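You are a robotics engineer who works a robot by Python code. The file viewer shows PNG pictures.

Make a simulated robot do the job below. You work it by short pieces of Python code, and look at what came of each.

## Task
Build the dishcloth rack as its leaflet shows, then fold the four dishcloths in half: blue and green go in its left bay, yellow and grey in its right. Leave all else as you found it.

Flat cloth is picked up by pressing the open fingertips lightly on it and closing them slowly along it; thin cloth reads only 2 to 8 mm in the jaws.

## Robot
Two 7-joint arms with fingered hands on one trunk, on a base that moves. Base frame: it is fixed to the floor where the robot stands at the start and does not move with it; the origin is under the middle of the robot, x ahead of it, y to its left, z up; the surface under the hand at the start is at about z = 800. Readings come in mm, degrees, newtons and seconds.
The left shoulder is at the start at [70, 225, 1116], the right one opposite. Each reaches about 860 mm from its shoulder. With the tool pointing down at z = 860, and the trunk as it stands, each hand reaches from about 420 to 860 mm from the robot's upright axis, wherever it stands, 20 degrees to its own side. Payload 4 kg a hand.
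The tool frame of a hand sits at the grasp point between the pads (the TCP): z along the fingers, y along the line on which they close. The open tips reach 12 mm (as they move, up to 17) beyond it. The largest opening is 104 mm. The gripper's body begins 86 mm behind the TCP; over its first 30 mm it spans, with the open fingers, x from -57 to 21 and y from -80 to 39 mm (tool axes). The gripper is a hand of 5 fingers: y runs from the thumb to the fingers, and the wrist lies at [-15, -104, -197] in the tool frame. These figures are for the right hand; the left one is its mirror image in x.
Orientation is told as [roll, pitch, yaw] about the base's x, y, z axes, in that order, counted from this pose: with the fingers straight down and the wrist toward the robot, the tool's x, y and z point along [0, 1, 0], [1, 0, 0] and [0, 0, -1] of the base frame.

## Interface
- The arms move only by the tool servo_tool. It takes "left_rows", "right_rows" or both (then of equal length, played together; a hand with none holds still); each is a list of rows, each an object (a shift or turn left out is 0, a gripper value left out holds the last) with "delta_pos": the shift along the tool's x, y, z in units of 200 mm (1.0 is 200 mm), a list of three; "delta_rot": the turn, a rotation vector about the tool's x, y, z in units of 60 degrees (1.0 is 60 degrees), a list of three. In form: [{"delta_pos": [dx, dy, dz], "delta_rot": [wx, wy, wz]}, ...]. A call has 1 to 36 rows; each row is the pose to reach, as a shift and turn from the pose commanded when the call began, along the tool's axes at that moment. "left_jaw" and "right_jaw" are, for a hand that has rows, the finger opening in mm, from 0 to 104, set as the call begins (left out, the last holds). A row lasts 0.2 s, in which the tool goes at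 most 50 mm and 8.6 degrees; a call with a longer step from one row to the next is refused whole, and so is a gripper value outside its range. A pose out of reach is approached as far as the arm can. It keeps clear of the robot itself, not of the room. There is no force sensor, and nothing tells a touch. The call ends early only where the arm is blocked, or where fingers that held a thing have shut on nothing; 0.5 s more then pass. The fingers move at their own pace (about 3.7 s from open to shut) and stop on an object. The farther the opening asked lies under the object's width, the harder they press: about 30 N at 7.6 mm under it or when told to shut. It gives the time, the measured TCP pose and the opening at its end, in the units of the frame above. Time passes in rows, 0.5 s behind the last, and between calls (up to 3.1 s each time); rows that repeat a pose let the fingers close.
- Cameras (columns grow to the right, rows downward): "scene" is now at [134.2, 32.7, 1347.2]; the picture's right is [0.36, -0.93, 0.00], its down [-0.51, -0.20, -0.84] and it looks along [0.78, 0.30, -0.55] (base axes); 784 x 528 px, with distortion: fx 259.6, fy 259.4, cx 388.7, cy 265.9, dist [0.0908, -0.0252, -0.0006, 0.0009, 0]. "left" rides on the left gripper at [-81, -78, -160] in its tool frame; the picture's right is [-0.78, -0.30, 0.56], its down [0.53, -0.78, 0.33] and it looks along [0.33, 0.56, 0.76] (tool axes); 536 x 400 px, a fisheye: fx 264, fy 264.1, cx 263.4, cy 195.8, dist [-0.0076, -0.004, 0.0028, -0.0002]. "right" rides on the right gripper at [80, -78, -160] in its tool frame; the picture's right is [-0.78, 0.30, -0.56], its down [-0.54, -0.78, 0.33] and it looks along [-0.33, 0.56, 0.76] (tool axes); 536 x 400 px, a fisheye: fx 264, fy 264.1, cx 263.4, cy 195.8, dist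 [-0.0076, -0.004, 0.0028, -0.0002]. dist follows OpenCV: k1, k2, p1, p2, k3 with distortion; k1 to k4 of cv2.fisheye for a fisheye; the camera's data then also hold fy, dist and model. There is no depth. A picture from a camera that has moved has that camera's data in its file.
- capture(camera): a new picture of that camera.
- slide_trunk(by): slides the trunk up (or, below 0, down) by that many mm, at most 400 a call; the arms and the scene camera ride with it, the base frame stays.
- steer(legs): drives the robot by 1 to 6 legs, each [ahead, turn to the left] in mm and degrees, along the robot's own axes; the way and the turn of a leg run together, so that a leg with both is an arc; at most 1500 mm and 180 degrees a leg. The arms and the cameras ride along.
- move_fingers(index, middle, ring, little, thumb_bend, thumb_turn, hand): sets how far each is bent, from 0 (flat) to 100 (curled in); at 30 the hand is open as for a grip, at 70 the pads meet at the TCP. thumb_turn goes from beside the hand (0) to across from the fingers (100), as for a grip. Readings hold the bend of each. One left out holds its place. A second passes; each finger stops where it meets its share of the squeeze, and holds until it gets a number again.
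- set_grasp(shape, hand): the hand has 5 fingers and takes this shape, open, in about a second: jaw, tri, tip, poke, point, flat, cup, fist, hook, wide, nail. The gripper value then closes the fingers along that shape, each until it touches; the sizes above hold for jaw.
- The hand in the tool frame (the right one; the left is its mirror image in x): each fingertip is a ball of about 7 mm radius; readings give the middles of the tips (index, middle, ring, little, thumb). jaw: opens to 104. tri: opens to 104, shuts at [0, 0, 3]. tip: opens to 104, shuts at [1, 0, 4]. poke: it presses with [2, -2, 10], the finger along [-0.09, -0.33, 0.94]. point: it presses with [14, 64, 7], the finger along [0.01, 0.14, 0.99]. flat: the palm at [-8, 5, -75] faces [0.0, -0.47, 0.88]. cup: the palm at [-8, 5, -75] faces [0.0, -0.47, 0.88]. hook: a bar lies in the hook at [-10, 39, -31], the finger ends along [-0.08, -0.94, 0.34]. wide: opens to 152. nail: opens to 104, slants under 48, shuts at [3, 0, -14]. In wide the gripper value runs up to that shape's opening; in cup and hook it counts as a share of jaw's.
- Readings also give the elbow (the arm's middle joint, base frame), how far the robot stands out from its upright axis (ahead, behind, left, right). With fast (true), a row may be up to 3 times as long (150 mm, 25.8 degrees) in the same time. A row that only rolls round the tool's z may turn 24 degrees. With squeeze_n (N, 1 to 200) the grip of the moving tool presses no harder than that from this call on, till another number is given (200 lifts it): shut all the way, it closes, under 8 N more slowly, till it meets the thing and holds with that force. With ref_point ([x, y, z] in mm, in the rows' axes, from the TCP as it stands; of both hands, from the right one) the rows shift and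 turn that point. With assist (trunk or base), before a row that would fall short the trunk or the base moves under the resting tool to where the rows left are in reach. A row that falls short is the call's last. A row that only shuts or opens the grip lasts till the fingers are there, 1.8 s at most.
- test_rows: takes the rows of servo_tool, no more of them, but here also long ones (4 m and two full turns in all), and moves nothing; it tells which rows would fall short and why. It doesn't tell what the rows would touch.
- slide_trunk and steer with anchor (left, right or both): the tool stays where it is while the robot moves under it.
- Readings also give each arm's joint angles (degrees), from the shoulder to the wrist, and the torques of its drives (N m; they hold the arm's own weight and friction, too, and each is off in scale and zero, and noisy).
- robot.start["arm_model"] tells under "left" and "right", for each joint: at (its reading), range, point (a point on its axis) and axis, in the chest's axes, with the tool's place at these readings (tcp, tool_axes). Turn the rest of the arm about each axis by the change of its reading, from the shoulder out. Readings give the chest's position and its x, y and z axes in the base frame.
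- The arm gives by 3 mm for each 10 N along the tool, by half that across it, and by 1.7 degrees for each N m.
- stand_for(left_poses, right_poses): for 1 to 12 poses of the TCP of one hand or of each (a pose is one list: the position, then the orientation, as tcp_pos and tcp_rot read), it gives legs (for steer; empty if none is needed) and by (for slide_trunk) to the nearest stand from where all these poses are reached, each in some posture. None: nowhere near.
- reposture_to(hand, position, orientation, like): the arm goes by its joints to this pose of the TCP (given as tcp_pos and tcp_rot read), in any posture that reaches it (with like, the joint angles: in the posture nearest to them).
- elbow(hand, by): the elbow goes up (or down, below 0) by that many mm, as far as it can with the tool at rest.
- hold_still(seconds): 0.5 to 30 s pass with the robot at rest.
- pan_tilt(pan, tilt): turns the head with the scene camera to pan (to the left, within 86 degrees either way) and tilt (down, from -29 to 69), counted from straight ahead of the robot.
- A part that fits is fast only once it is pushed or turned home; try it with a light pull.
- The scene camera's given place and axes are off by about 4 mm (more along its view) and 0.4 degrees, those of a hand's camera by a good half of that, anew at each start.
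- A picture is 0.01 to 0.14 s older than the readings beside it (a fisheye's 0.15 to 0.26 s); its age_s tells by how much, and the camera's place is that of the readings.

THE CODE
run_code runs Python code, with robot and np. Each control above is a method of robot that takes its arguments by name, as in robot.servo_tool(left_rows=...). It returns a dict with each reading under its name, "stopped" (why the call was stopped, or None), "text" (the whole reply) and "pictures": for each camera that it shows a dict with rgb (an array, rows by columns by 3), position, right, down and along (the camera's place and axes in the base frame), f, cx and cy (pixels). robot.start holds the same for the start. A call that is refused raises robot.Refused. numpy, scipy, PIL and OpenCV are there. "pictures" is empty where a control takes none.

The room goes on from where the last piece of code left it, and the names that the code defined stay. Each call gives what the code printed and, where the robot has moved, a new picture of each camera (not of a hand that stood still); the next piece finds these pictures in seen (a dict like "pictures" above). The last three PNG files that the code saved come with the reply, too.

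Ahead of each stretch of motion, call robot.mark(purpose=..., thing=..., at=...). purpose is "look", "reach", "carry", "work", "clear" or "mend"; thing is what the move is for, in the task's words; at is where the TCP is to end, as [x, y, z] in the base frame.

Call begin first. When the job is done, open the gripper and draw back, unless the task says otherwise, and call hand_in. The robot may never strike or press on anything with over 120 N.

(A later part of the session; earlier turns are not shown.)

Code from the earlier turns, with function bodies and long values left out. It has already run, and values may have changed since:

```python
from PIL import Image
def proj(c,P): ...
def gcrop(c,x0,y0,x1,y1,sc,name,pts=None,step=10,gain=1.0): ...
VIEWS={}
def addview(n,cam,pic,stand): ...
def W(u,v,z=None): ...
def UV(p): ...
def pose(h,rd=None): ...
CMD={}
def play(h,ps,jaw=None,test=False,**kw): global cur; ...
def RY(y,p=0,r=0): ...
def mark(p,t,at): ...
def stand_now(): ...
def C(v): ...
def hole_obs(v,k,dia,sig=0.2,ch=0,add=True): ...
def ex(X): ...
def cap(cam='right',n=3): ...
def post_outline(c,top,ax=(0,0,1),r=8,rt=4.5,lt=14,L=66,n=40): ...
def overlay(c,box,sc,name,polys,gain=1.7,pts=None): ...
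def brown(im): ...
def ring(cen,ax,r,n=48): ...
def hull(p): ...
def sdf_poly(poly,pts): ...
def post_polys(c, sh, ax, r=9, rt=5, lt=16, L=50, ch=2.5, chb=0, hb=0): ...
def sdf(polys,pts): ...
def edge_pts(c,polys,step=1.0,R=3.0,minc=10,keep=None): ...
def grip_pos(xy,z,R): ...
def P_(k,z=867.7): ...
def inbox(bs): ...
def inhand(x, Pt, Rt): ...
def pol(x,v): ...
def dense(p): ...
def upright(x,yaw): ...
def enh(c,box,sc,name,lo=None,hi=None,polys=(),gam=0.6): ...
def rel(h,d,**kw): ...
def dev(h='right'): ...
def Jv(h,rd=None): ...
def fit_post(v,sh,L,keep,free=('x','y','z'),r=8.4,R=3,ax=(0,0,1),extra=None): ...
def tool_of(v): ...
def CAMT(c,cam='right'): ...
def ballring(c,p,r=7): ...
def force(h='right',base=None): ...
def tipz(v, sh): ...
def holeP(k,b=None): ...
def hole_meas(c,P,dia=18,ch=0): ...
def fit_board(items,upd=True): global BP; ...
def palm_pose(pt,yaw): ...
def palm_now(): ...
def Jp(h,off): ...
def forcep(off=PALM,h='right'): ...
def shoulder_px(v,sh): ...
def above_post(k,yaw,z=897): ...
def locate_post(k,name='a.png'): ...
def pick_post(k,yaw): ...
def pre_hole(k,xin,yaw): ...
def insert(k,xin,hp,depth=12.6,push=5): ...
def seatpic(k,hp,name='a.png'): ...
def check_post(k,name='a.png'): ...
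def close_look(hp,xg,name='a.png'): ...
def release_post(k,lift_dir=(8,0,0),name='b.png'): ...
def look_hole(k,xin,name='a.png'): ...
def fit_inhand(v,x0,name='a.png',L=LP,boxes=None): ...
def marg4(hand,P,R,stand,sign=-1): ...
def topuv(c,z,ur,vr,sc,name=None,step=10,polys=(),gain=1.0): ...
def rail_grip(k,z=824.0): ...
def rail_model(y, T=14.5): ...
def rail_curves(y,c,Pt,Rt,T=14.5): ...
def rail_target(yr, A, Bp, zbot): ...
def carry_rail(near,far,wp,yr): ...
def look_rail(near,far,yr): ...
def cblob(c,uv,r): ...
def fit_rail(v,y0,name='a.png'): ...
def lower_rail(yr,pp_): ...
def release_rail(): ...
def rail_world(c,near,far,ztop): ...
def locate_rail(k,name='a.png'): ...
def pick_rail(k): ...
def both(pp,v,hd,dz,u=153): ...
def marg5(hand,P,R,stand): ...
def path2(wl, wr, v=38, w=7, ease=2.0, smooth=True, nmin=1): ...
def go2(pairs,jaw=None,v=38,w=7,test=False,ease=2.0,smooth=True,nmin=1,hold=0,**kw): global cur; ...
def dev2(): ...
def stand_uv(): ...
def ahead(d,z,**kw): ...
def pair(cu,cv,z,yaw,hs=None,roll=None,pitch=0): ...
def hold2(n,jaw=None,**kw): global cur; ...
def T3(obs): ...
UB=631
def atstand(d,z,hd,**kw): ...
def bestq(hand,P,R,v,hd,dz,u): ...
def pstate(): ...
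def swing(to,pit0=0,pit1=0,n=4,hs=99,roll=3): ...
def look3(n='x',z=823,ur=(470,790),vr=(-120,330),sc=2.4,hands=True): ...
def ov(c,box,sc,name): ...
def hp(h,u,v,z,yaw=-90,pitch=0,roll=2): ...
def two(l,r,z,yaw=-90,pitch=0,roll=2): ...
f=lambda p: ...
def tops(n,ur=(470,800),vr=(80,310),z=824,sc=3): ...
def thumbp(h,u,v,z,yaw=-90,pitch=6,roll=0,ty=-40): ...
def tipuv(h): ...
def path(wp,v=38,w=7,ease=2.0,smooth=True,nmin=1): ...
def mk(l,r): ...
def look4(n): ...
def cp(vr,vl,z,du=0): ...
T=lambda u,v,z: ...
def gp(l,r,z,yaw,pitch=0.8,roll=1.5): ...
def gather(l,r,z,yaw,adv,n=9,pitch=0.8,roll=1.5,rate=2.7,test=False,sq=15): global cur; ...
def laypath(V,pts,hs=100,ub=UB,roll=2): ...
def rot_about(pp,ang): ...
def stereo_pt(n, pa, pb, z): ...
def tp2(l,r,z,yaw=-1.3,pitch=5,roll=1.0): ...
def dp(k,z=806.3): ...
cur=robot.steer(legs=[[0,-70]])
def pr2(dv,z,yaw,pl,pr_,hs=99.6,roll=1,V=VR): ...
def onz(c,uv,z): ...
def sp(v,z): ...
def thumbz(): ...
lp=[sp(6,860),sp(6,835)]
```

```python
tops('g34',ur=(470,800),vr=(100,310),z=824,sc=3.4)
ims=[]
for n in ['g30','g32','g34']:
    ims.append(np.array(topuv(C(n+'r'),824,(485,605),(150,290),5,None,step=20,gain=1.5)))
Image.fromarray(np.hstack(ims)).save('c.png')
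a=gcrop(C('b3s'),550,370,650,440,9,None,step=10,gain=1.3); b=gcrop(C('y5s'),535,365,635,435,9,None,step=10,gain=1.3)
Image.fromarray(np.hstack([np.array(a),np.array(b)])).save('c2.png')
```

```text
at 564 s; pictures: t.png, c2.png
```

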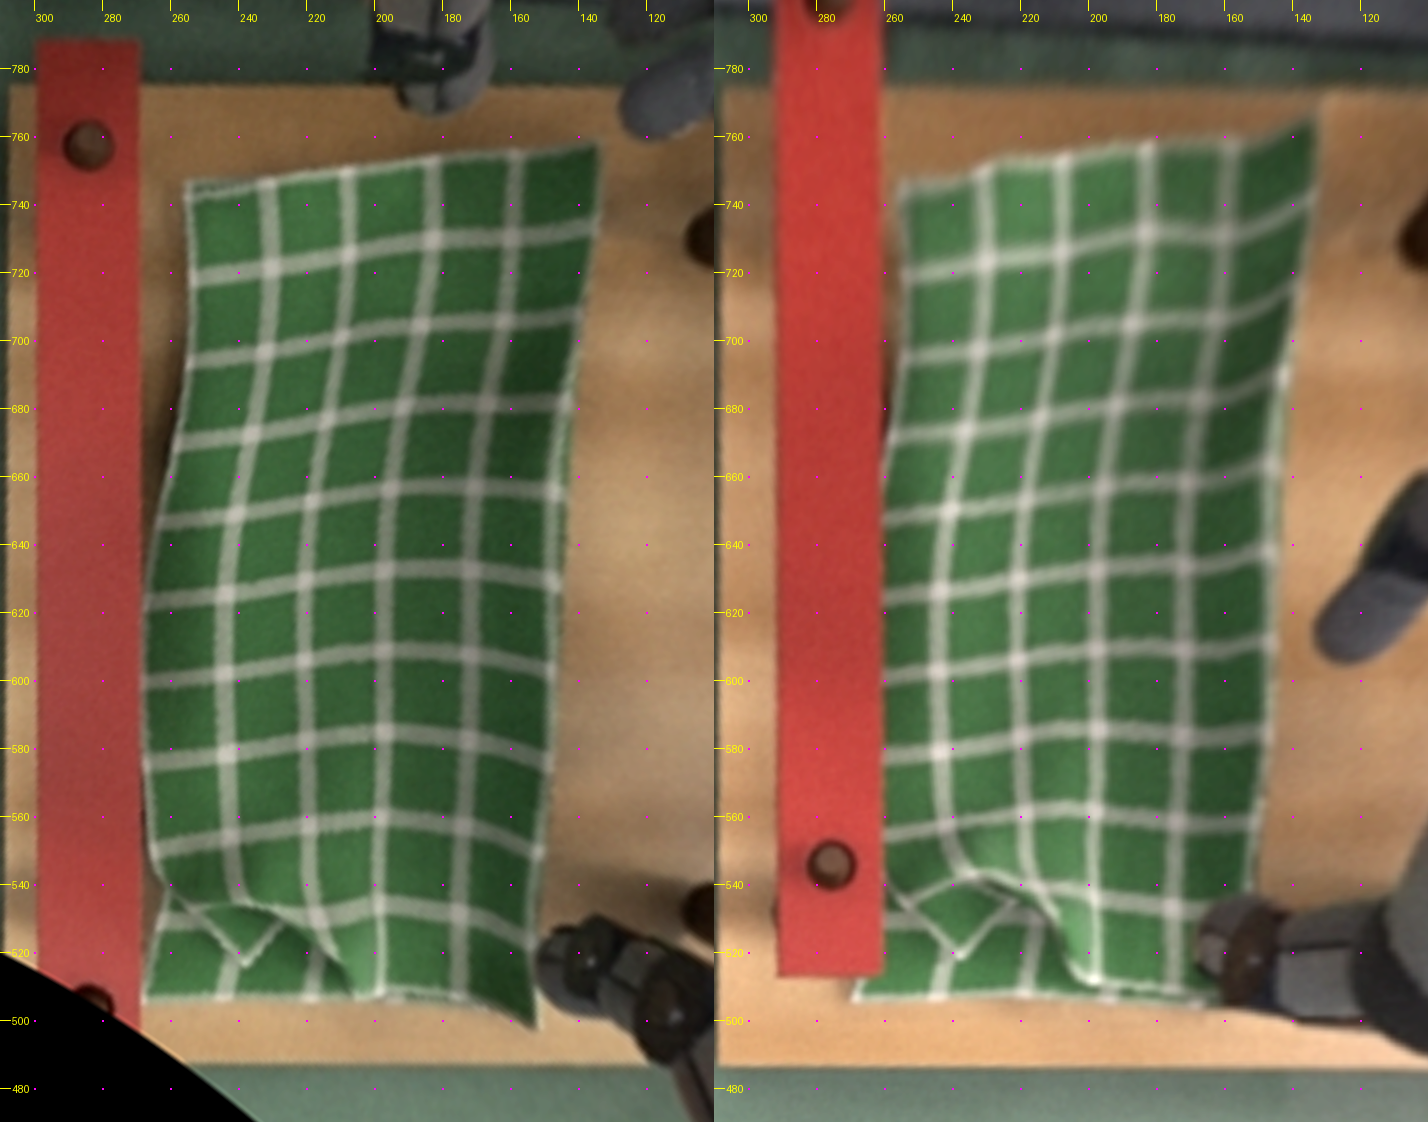

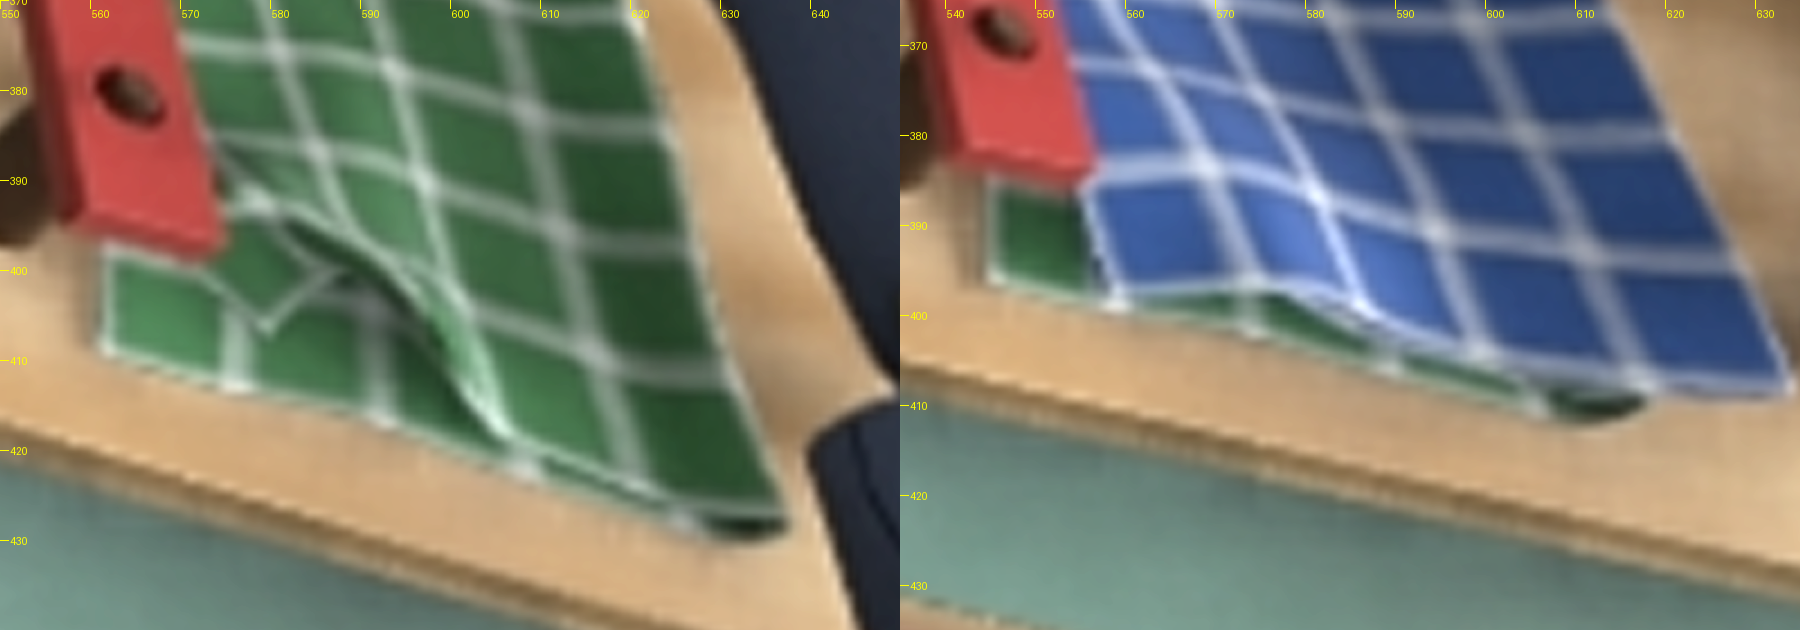

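```python
mid=mk(hp('left',720,90,985,-80,5,1),hp('right',490,20,985,-80,5,1))
end=mk(hp('left',620,400,1010,-50,3,0),hp('right',330,70,1010,-55,3,0))
print(both(end,496,-49.6,50,u=141))
mark('clear','dishcloth rack',W(475,235,1010))
if go2([mid,end],test=True): go2([mid,end],jaw=104,v=30,w=6)
print(cur['stopped'],cur['left_grip_width'],cur['right_grip_width'])
st=stand_now(); s=cap('scene',8); addview('Fs','scene',s,st)
l=cap('left',4); r=cap('right',4); addview('Fl','left',l,st); addview('Fr','right',r,st)
pts=[proj(C('Fs'),W(u,v,888)) for u in (531,731) for v in (283.4,98.4,-86.6)]
gcrop(C('Fs'),195,195,425,390,6,'s.png',step=20,gain=1.25,pts=pts)
Image.fromarray(np.clip(np.hstack([l['rgb'],r['rgb']])*1.2,0,255).astype(np.uint8)).resize((1608,600),Image.BICUBIC).save('h.png')
topuv(C('Fs'),830,(440,830),(-140,350),2.6,'t.png',step=20,gain=1.2)
```

```text
-2/  8
left hand would fall short: row 13, 14 (row 13: joint 4 at its end (1 is at the shoulder); short by 6.0 mm and 0.0 degrees; the last pose is in reach with the trunk moved by -50.0 mm; with assist the robot looks for a place from which the rows are in reach)
left fingertips at the last pose, as now bent (base frame): [[539.0, 495.0, 1007.0], [550.0, 509.0, 1007.0], [537.0, 541.0, 1065.0], [542.0, 550.0, 1072.0], [512.0, 528.0, 1006.0]]
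right fingertips at the last pose, as now bent (base frame): [[330.0, 127.0, 1007.0], [318.0, 114.0, 1007.0], [285.0, 123.0, 1065.0], [276.0, 116.0, 1072.0], [294.0, 148.0, 1006.0]]
None 24.8 27.7
at 564 s; pictures: scene, s.png, h.png, t.png
```

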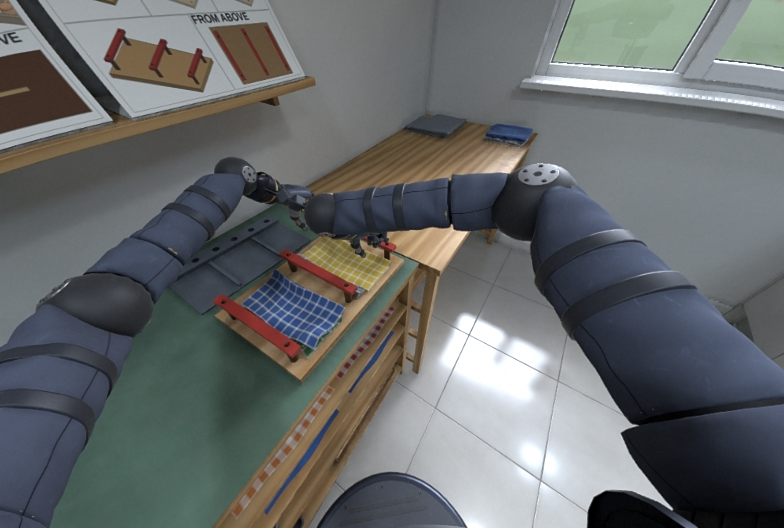

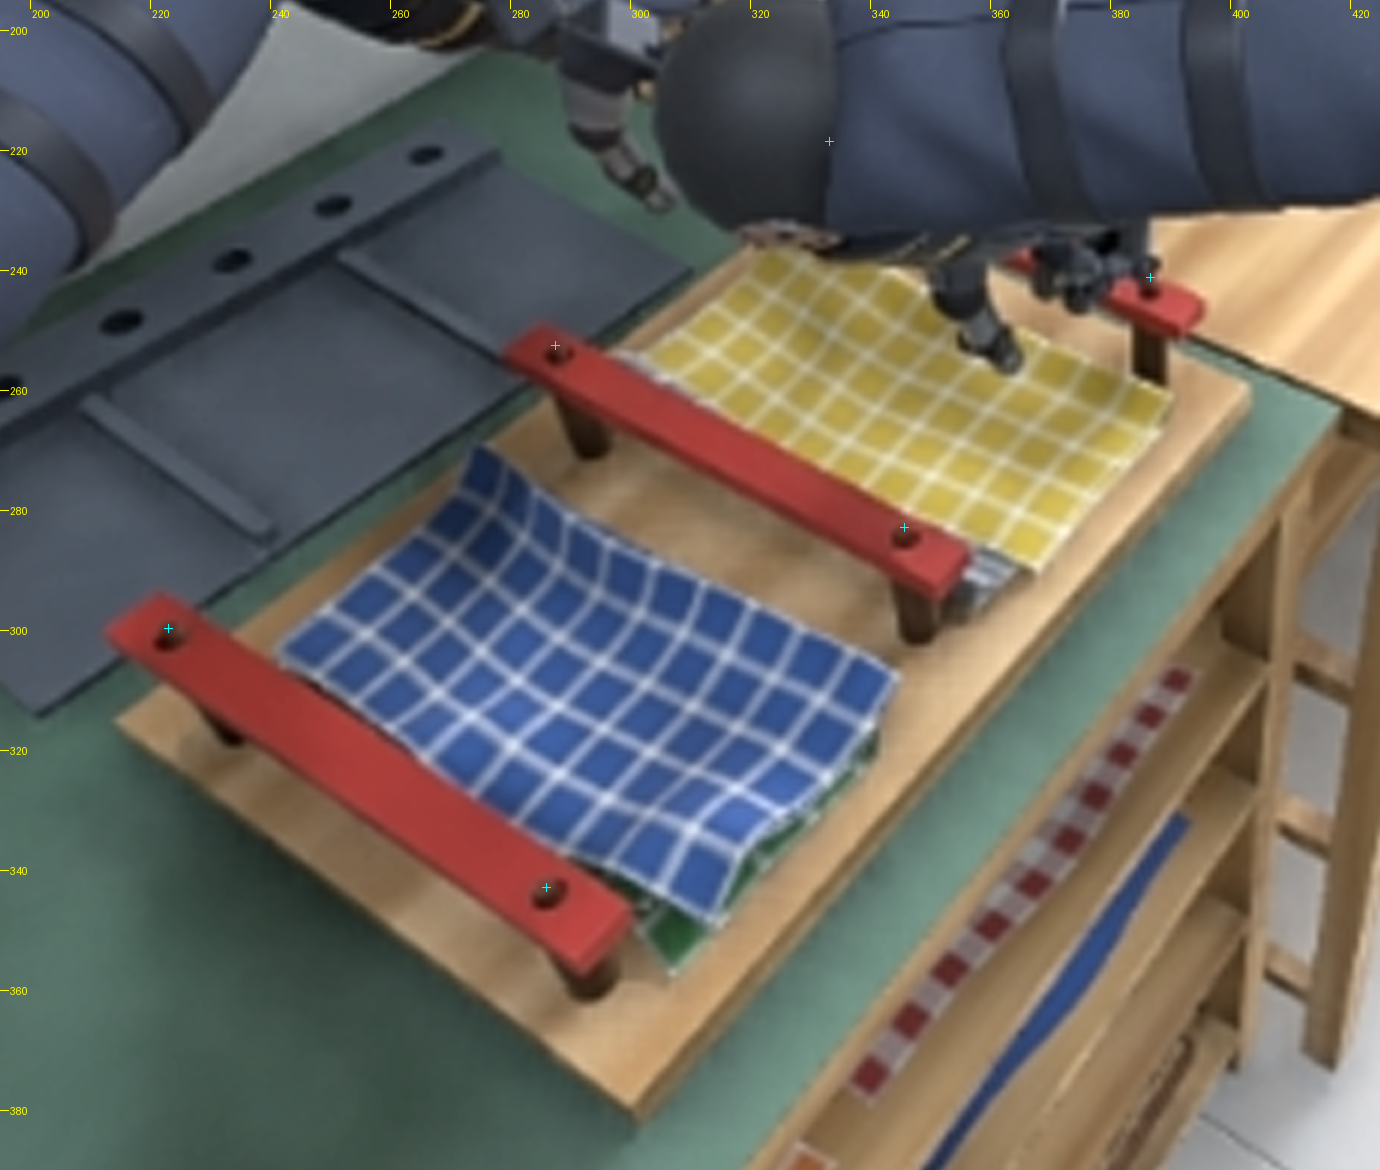

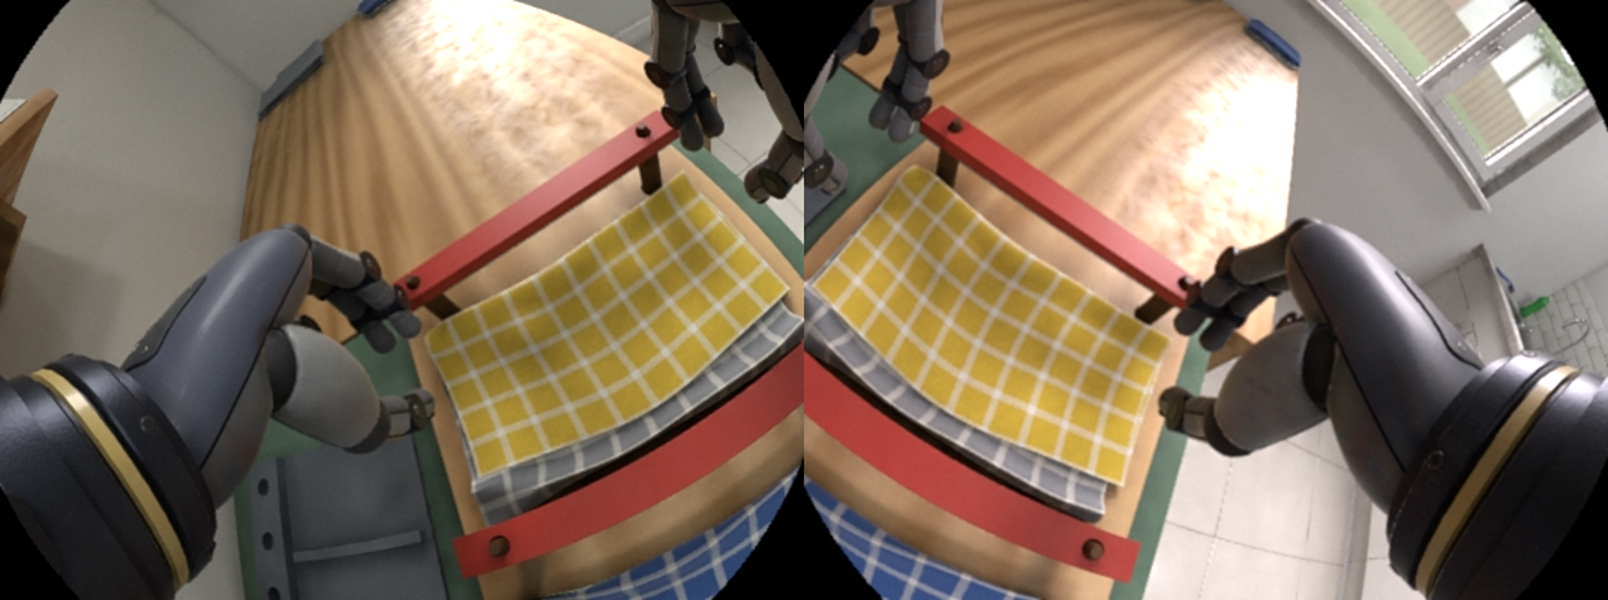

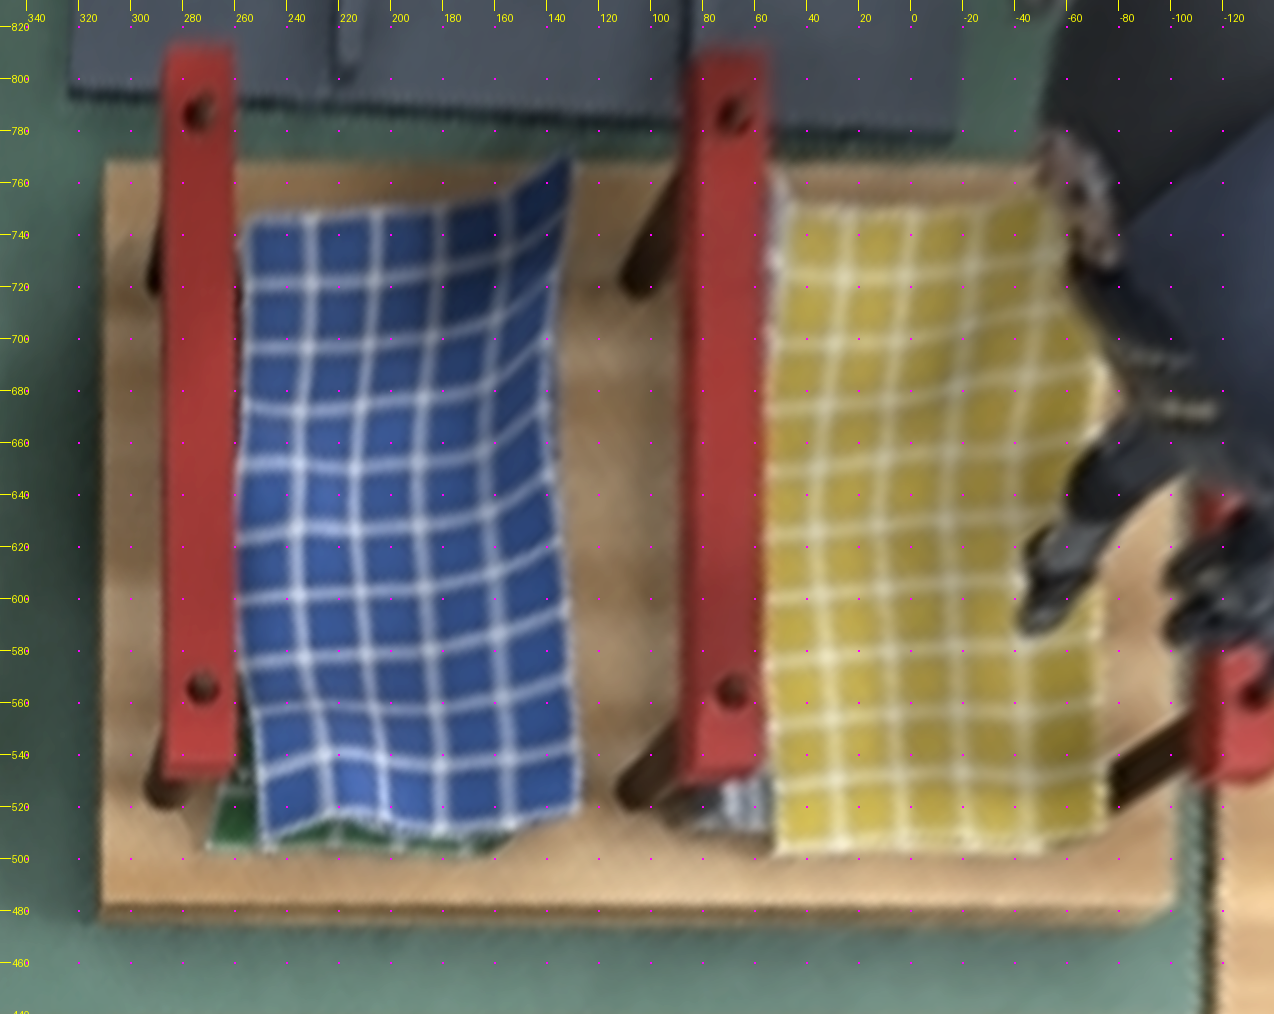

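```python
end=mk(hp('left',690,360,1010,-55,0,0),hp('right',370,10,1010,-60,3,0))
mid=mk(hp('left',725,90,985,-80,5,1),hp('right',490,0,985,-80,5,1))
print(both(end,496,-49.6,50,u=141))
mark('clear','dishcloth rack',W(530,185,1010))
if go2([mid,end],test=True): go2([mid,end],jaw=104,v=28,w=6)
print(cur['stopped'],cur['left_grip_width'],cur['right_grip_width'])
st=stand_now(); s=cap('scene',8); addview('Fs','scene',s,st)
l=cap('left',4); r=cap('right',4); addview('Fl','left',l,st); addview('Fr','right',r,st)
pts=[proj(C('Fs'),W(u,v,888)) for u in (531,731) for v in (283.4,98.4,-86.6)]
gcrop(C('Fs'),195,195,425,390,6,'s.png',step=20,gain=1.25,pts=pts)
Image.fromarray(np.clip(np.hstack([l['rgb'],r['rgb']])*1.2,0,255).astype(np.uint8)).resize((1608,600),Image.BICUBIC).save('h.png')
```

```text
16/ 22
every row is in reach
None 96.1 97.9
at 576 s; pictures: scene, right, left, s.png, h.png
```

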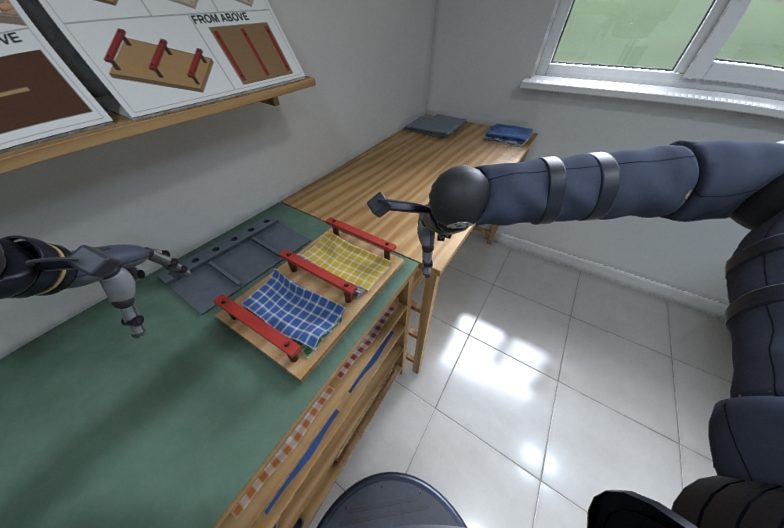

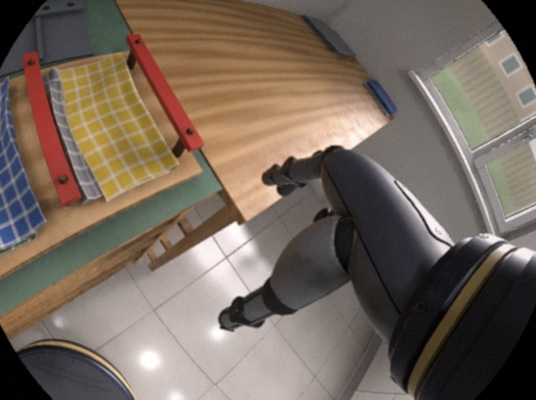

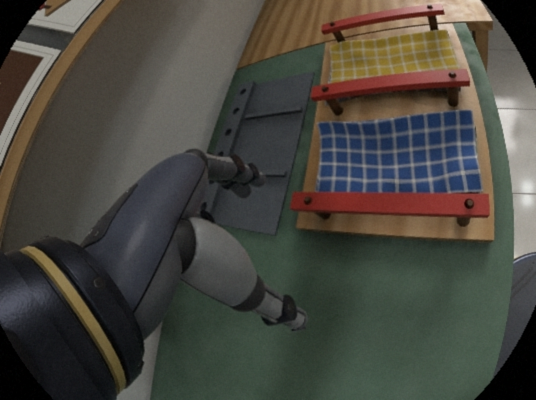

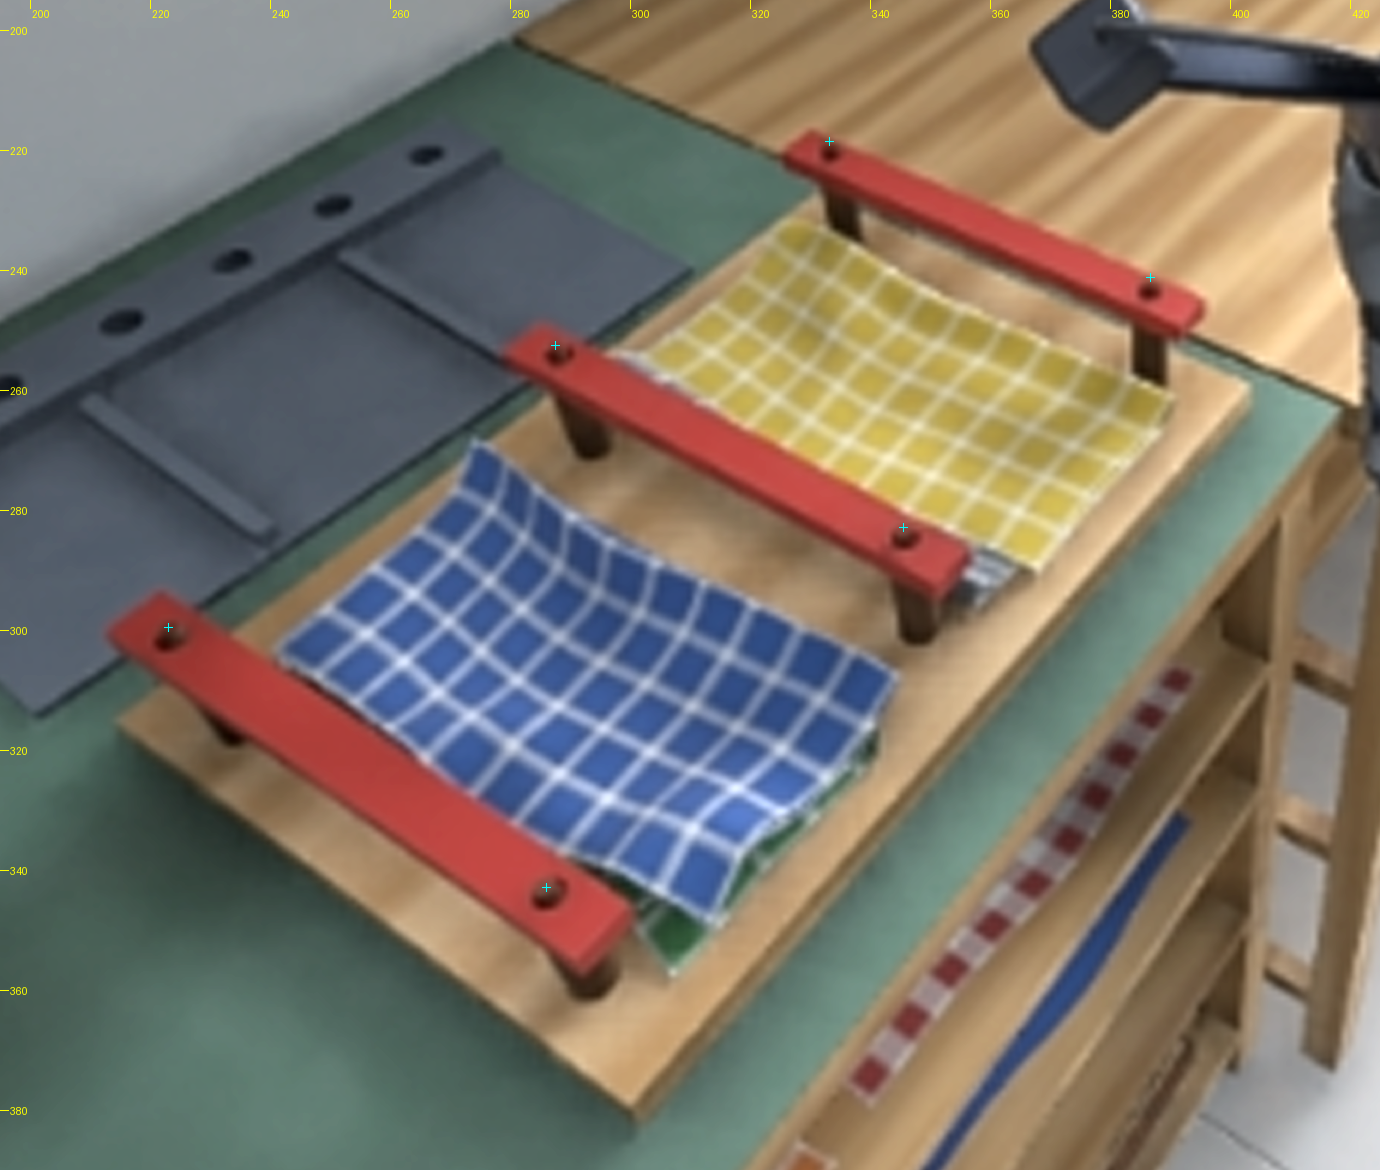

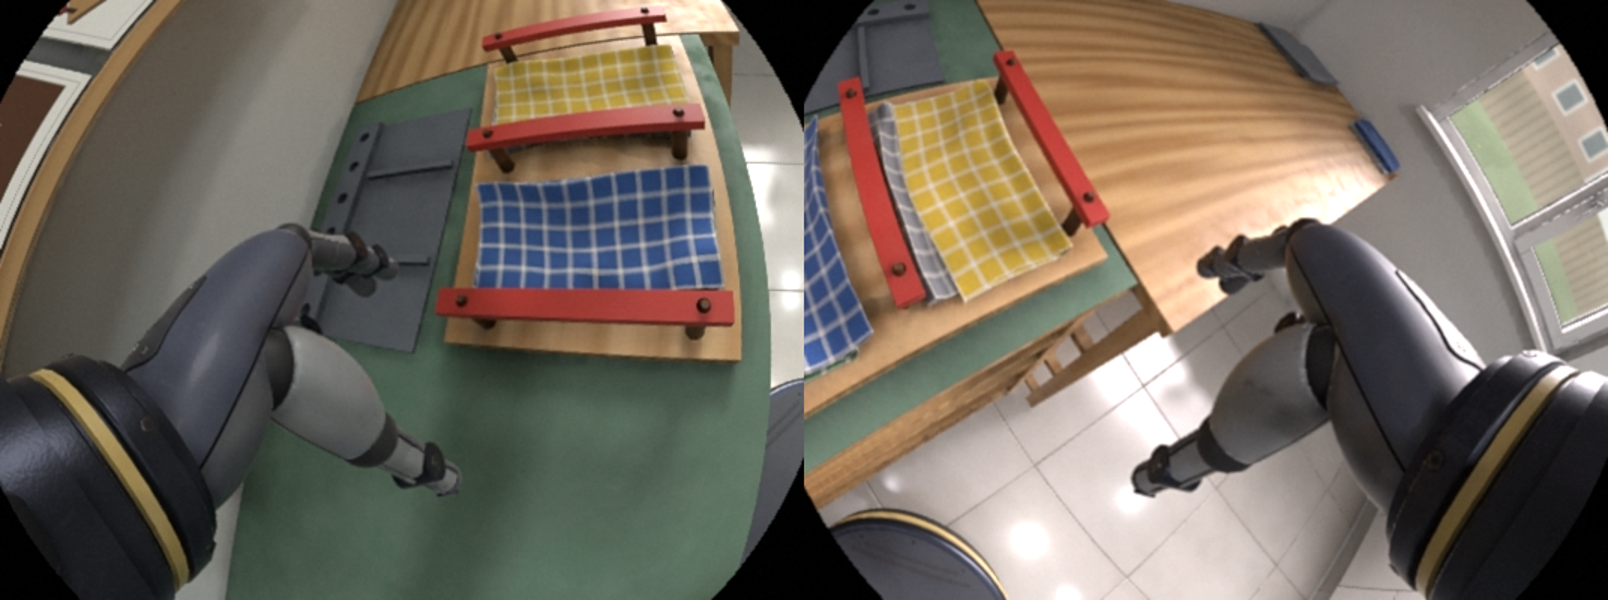

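Request:
hand_in()

```text
Handed in.
```

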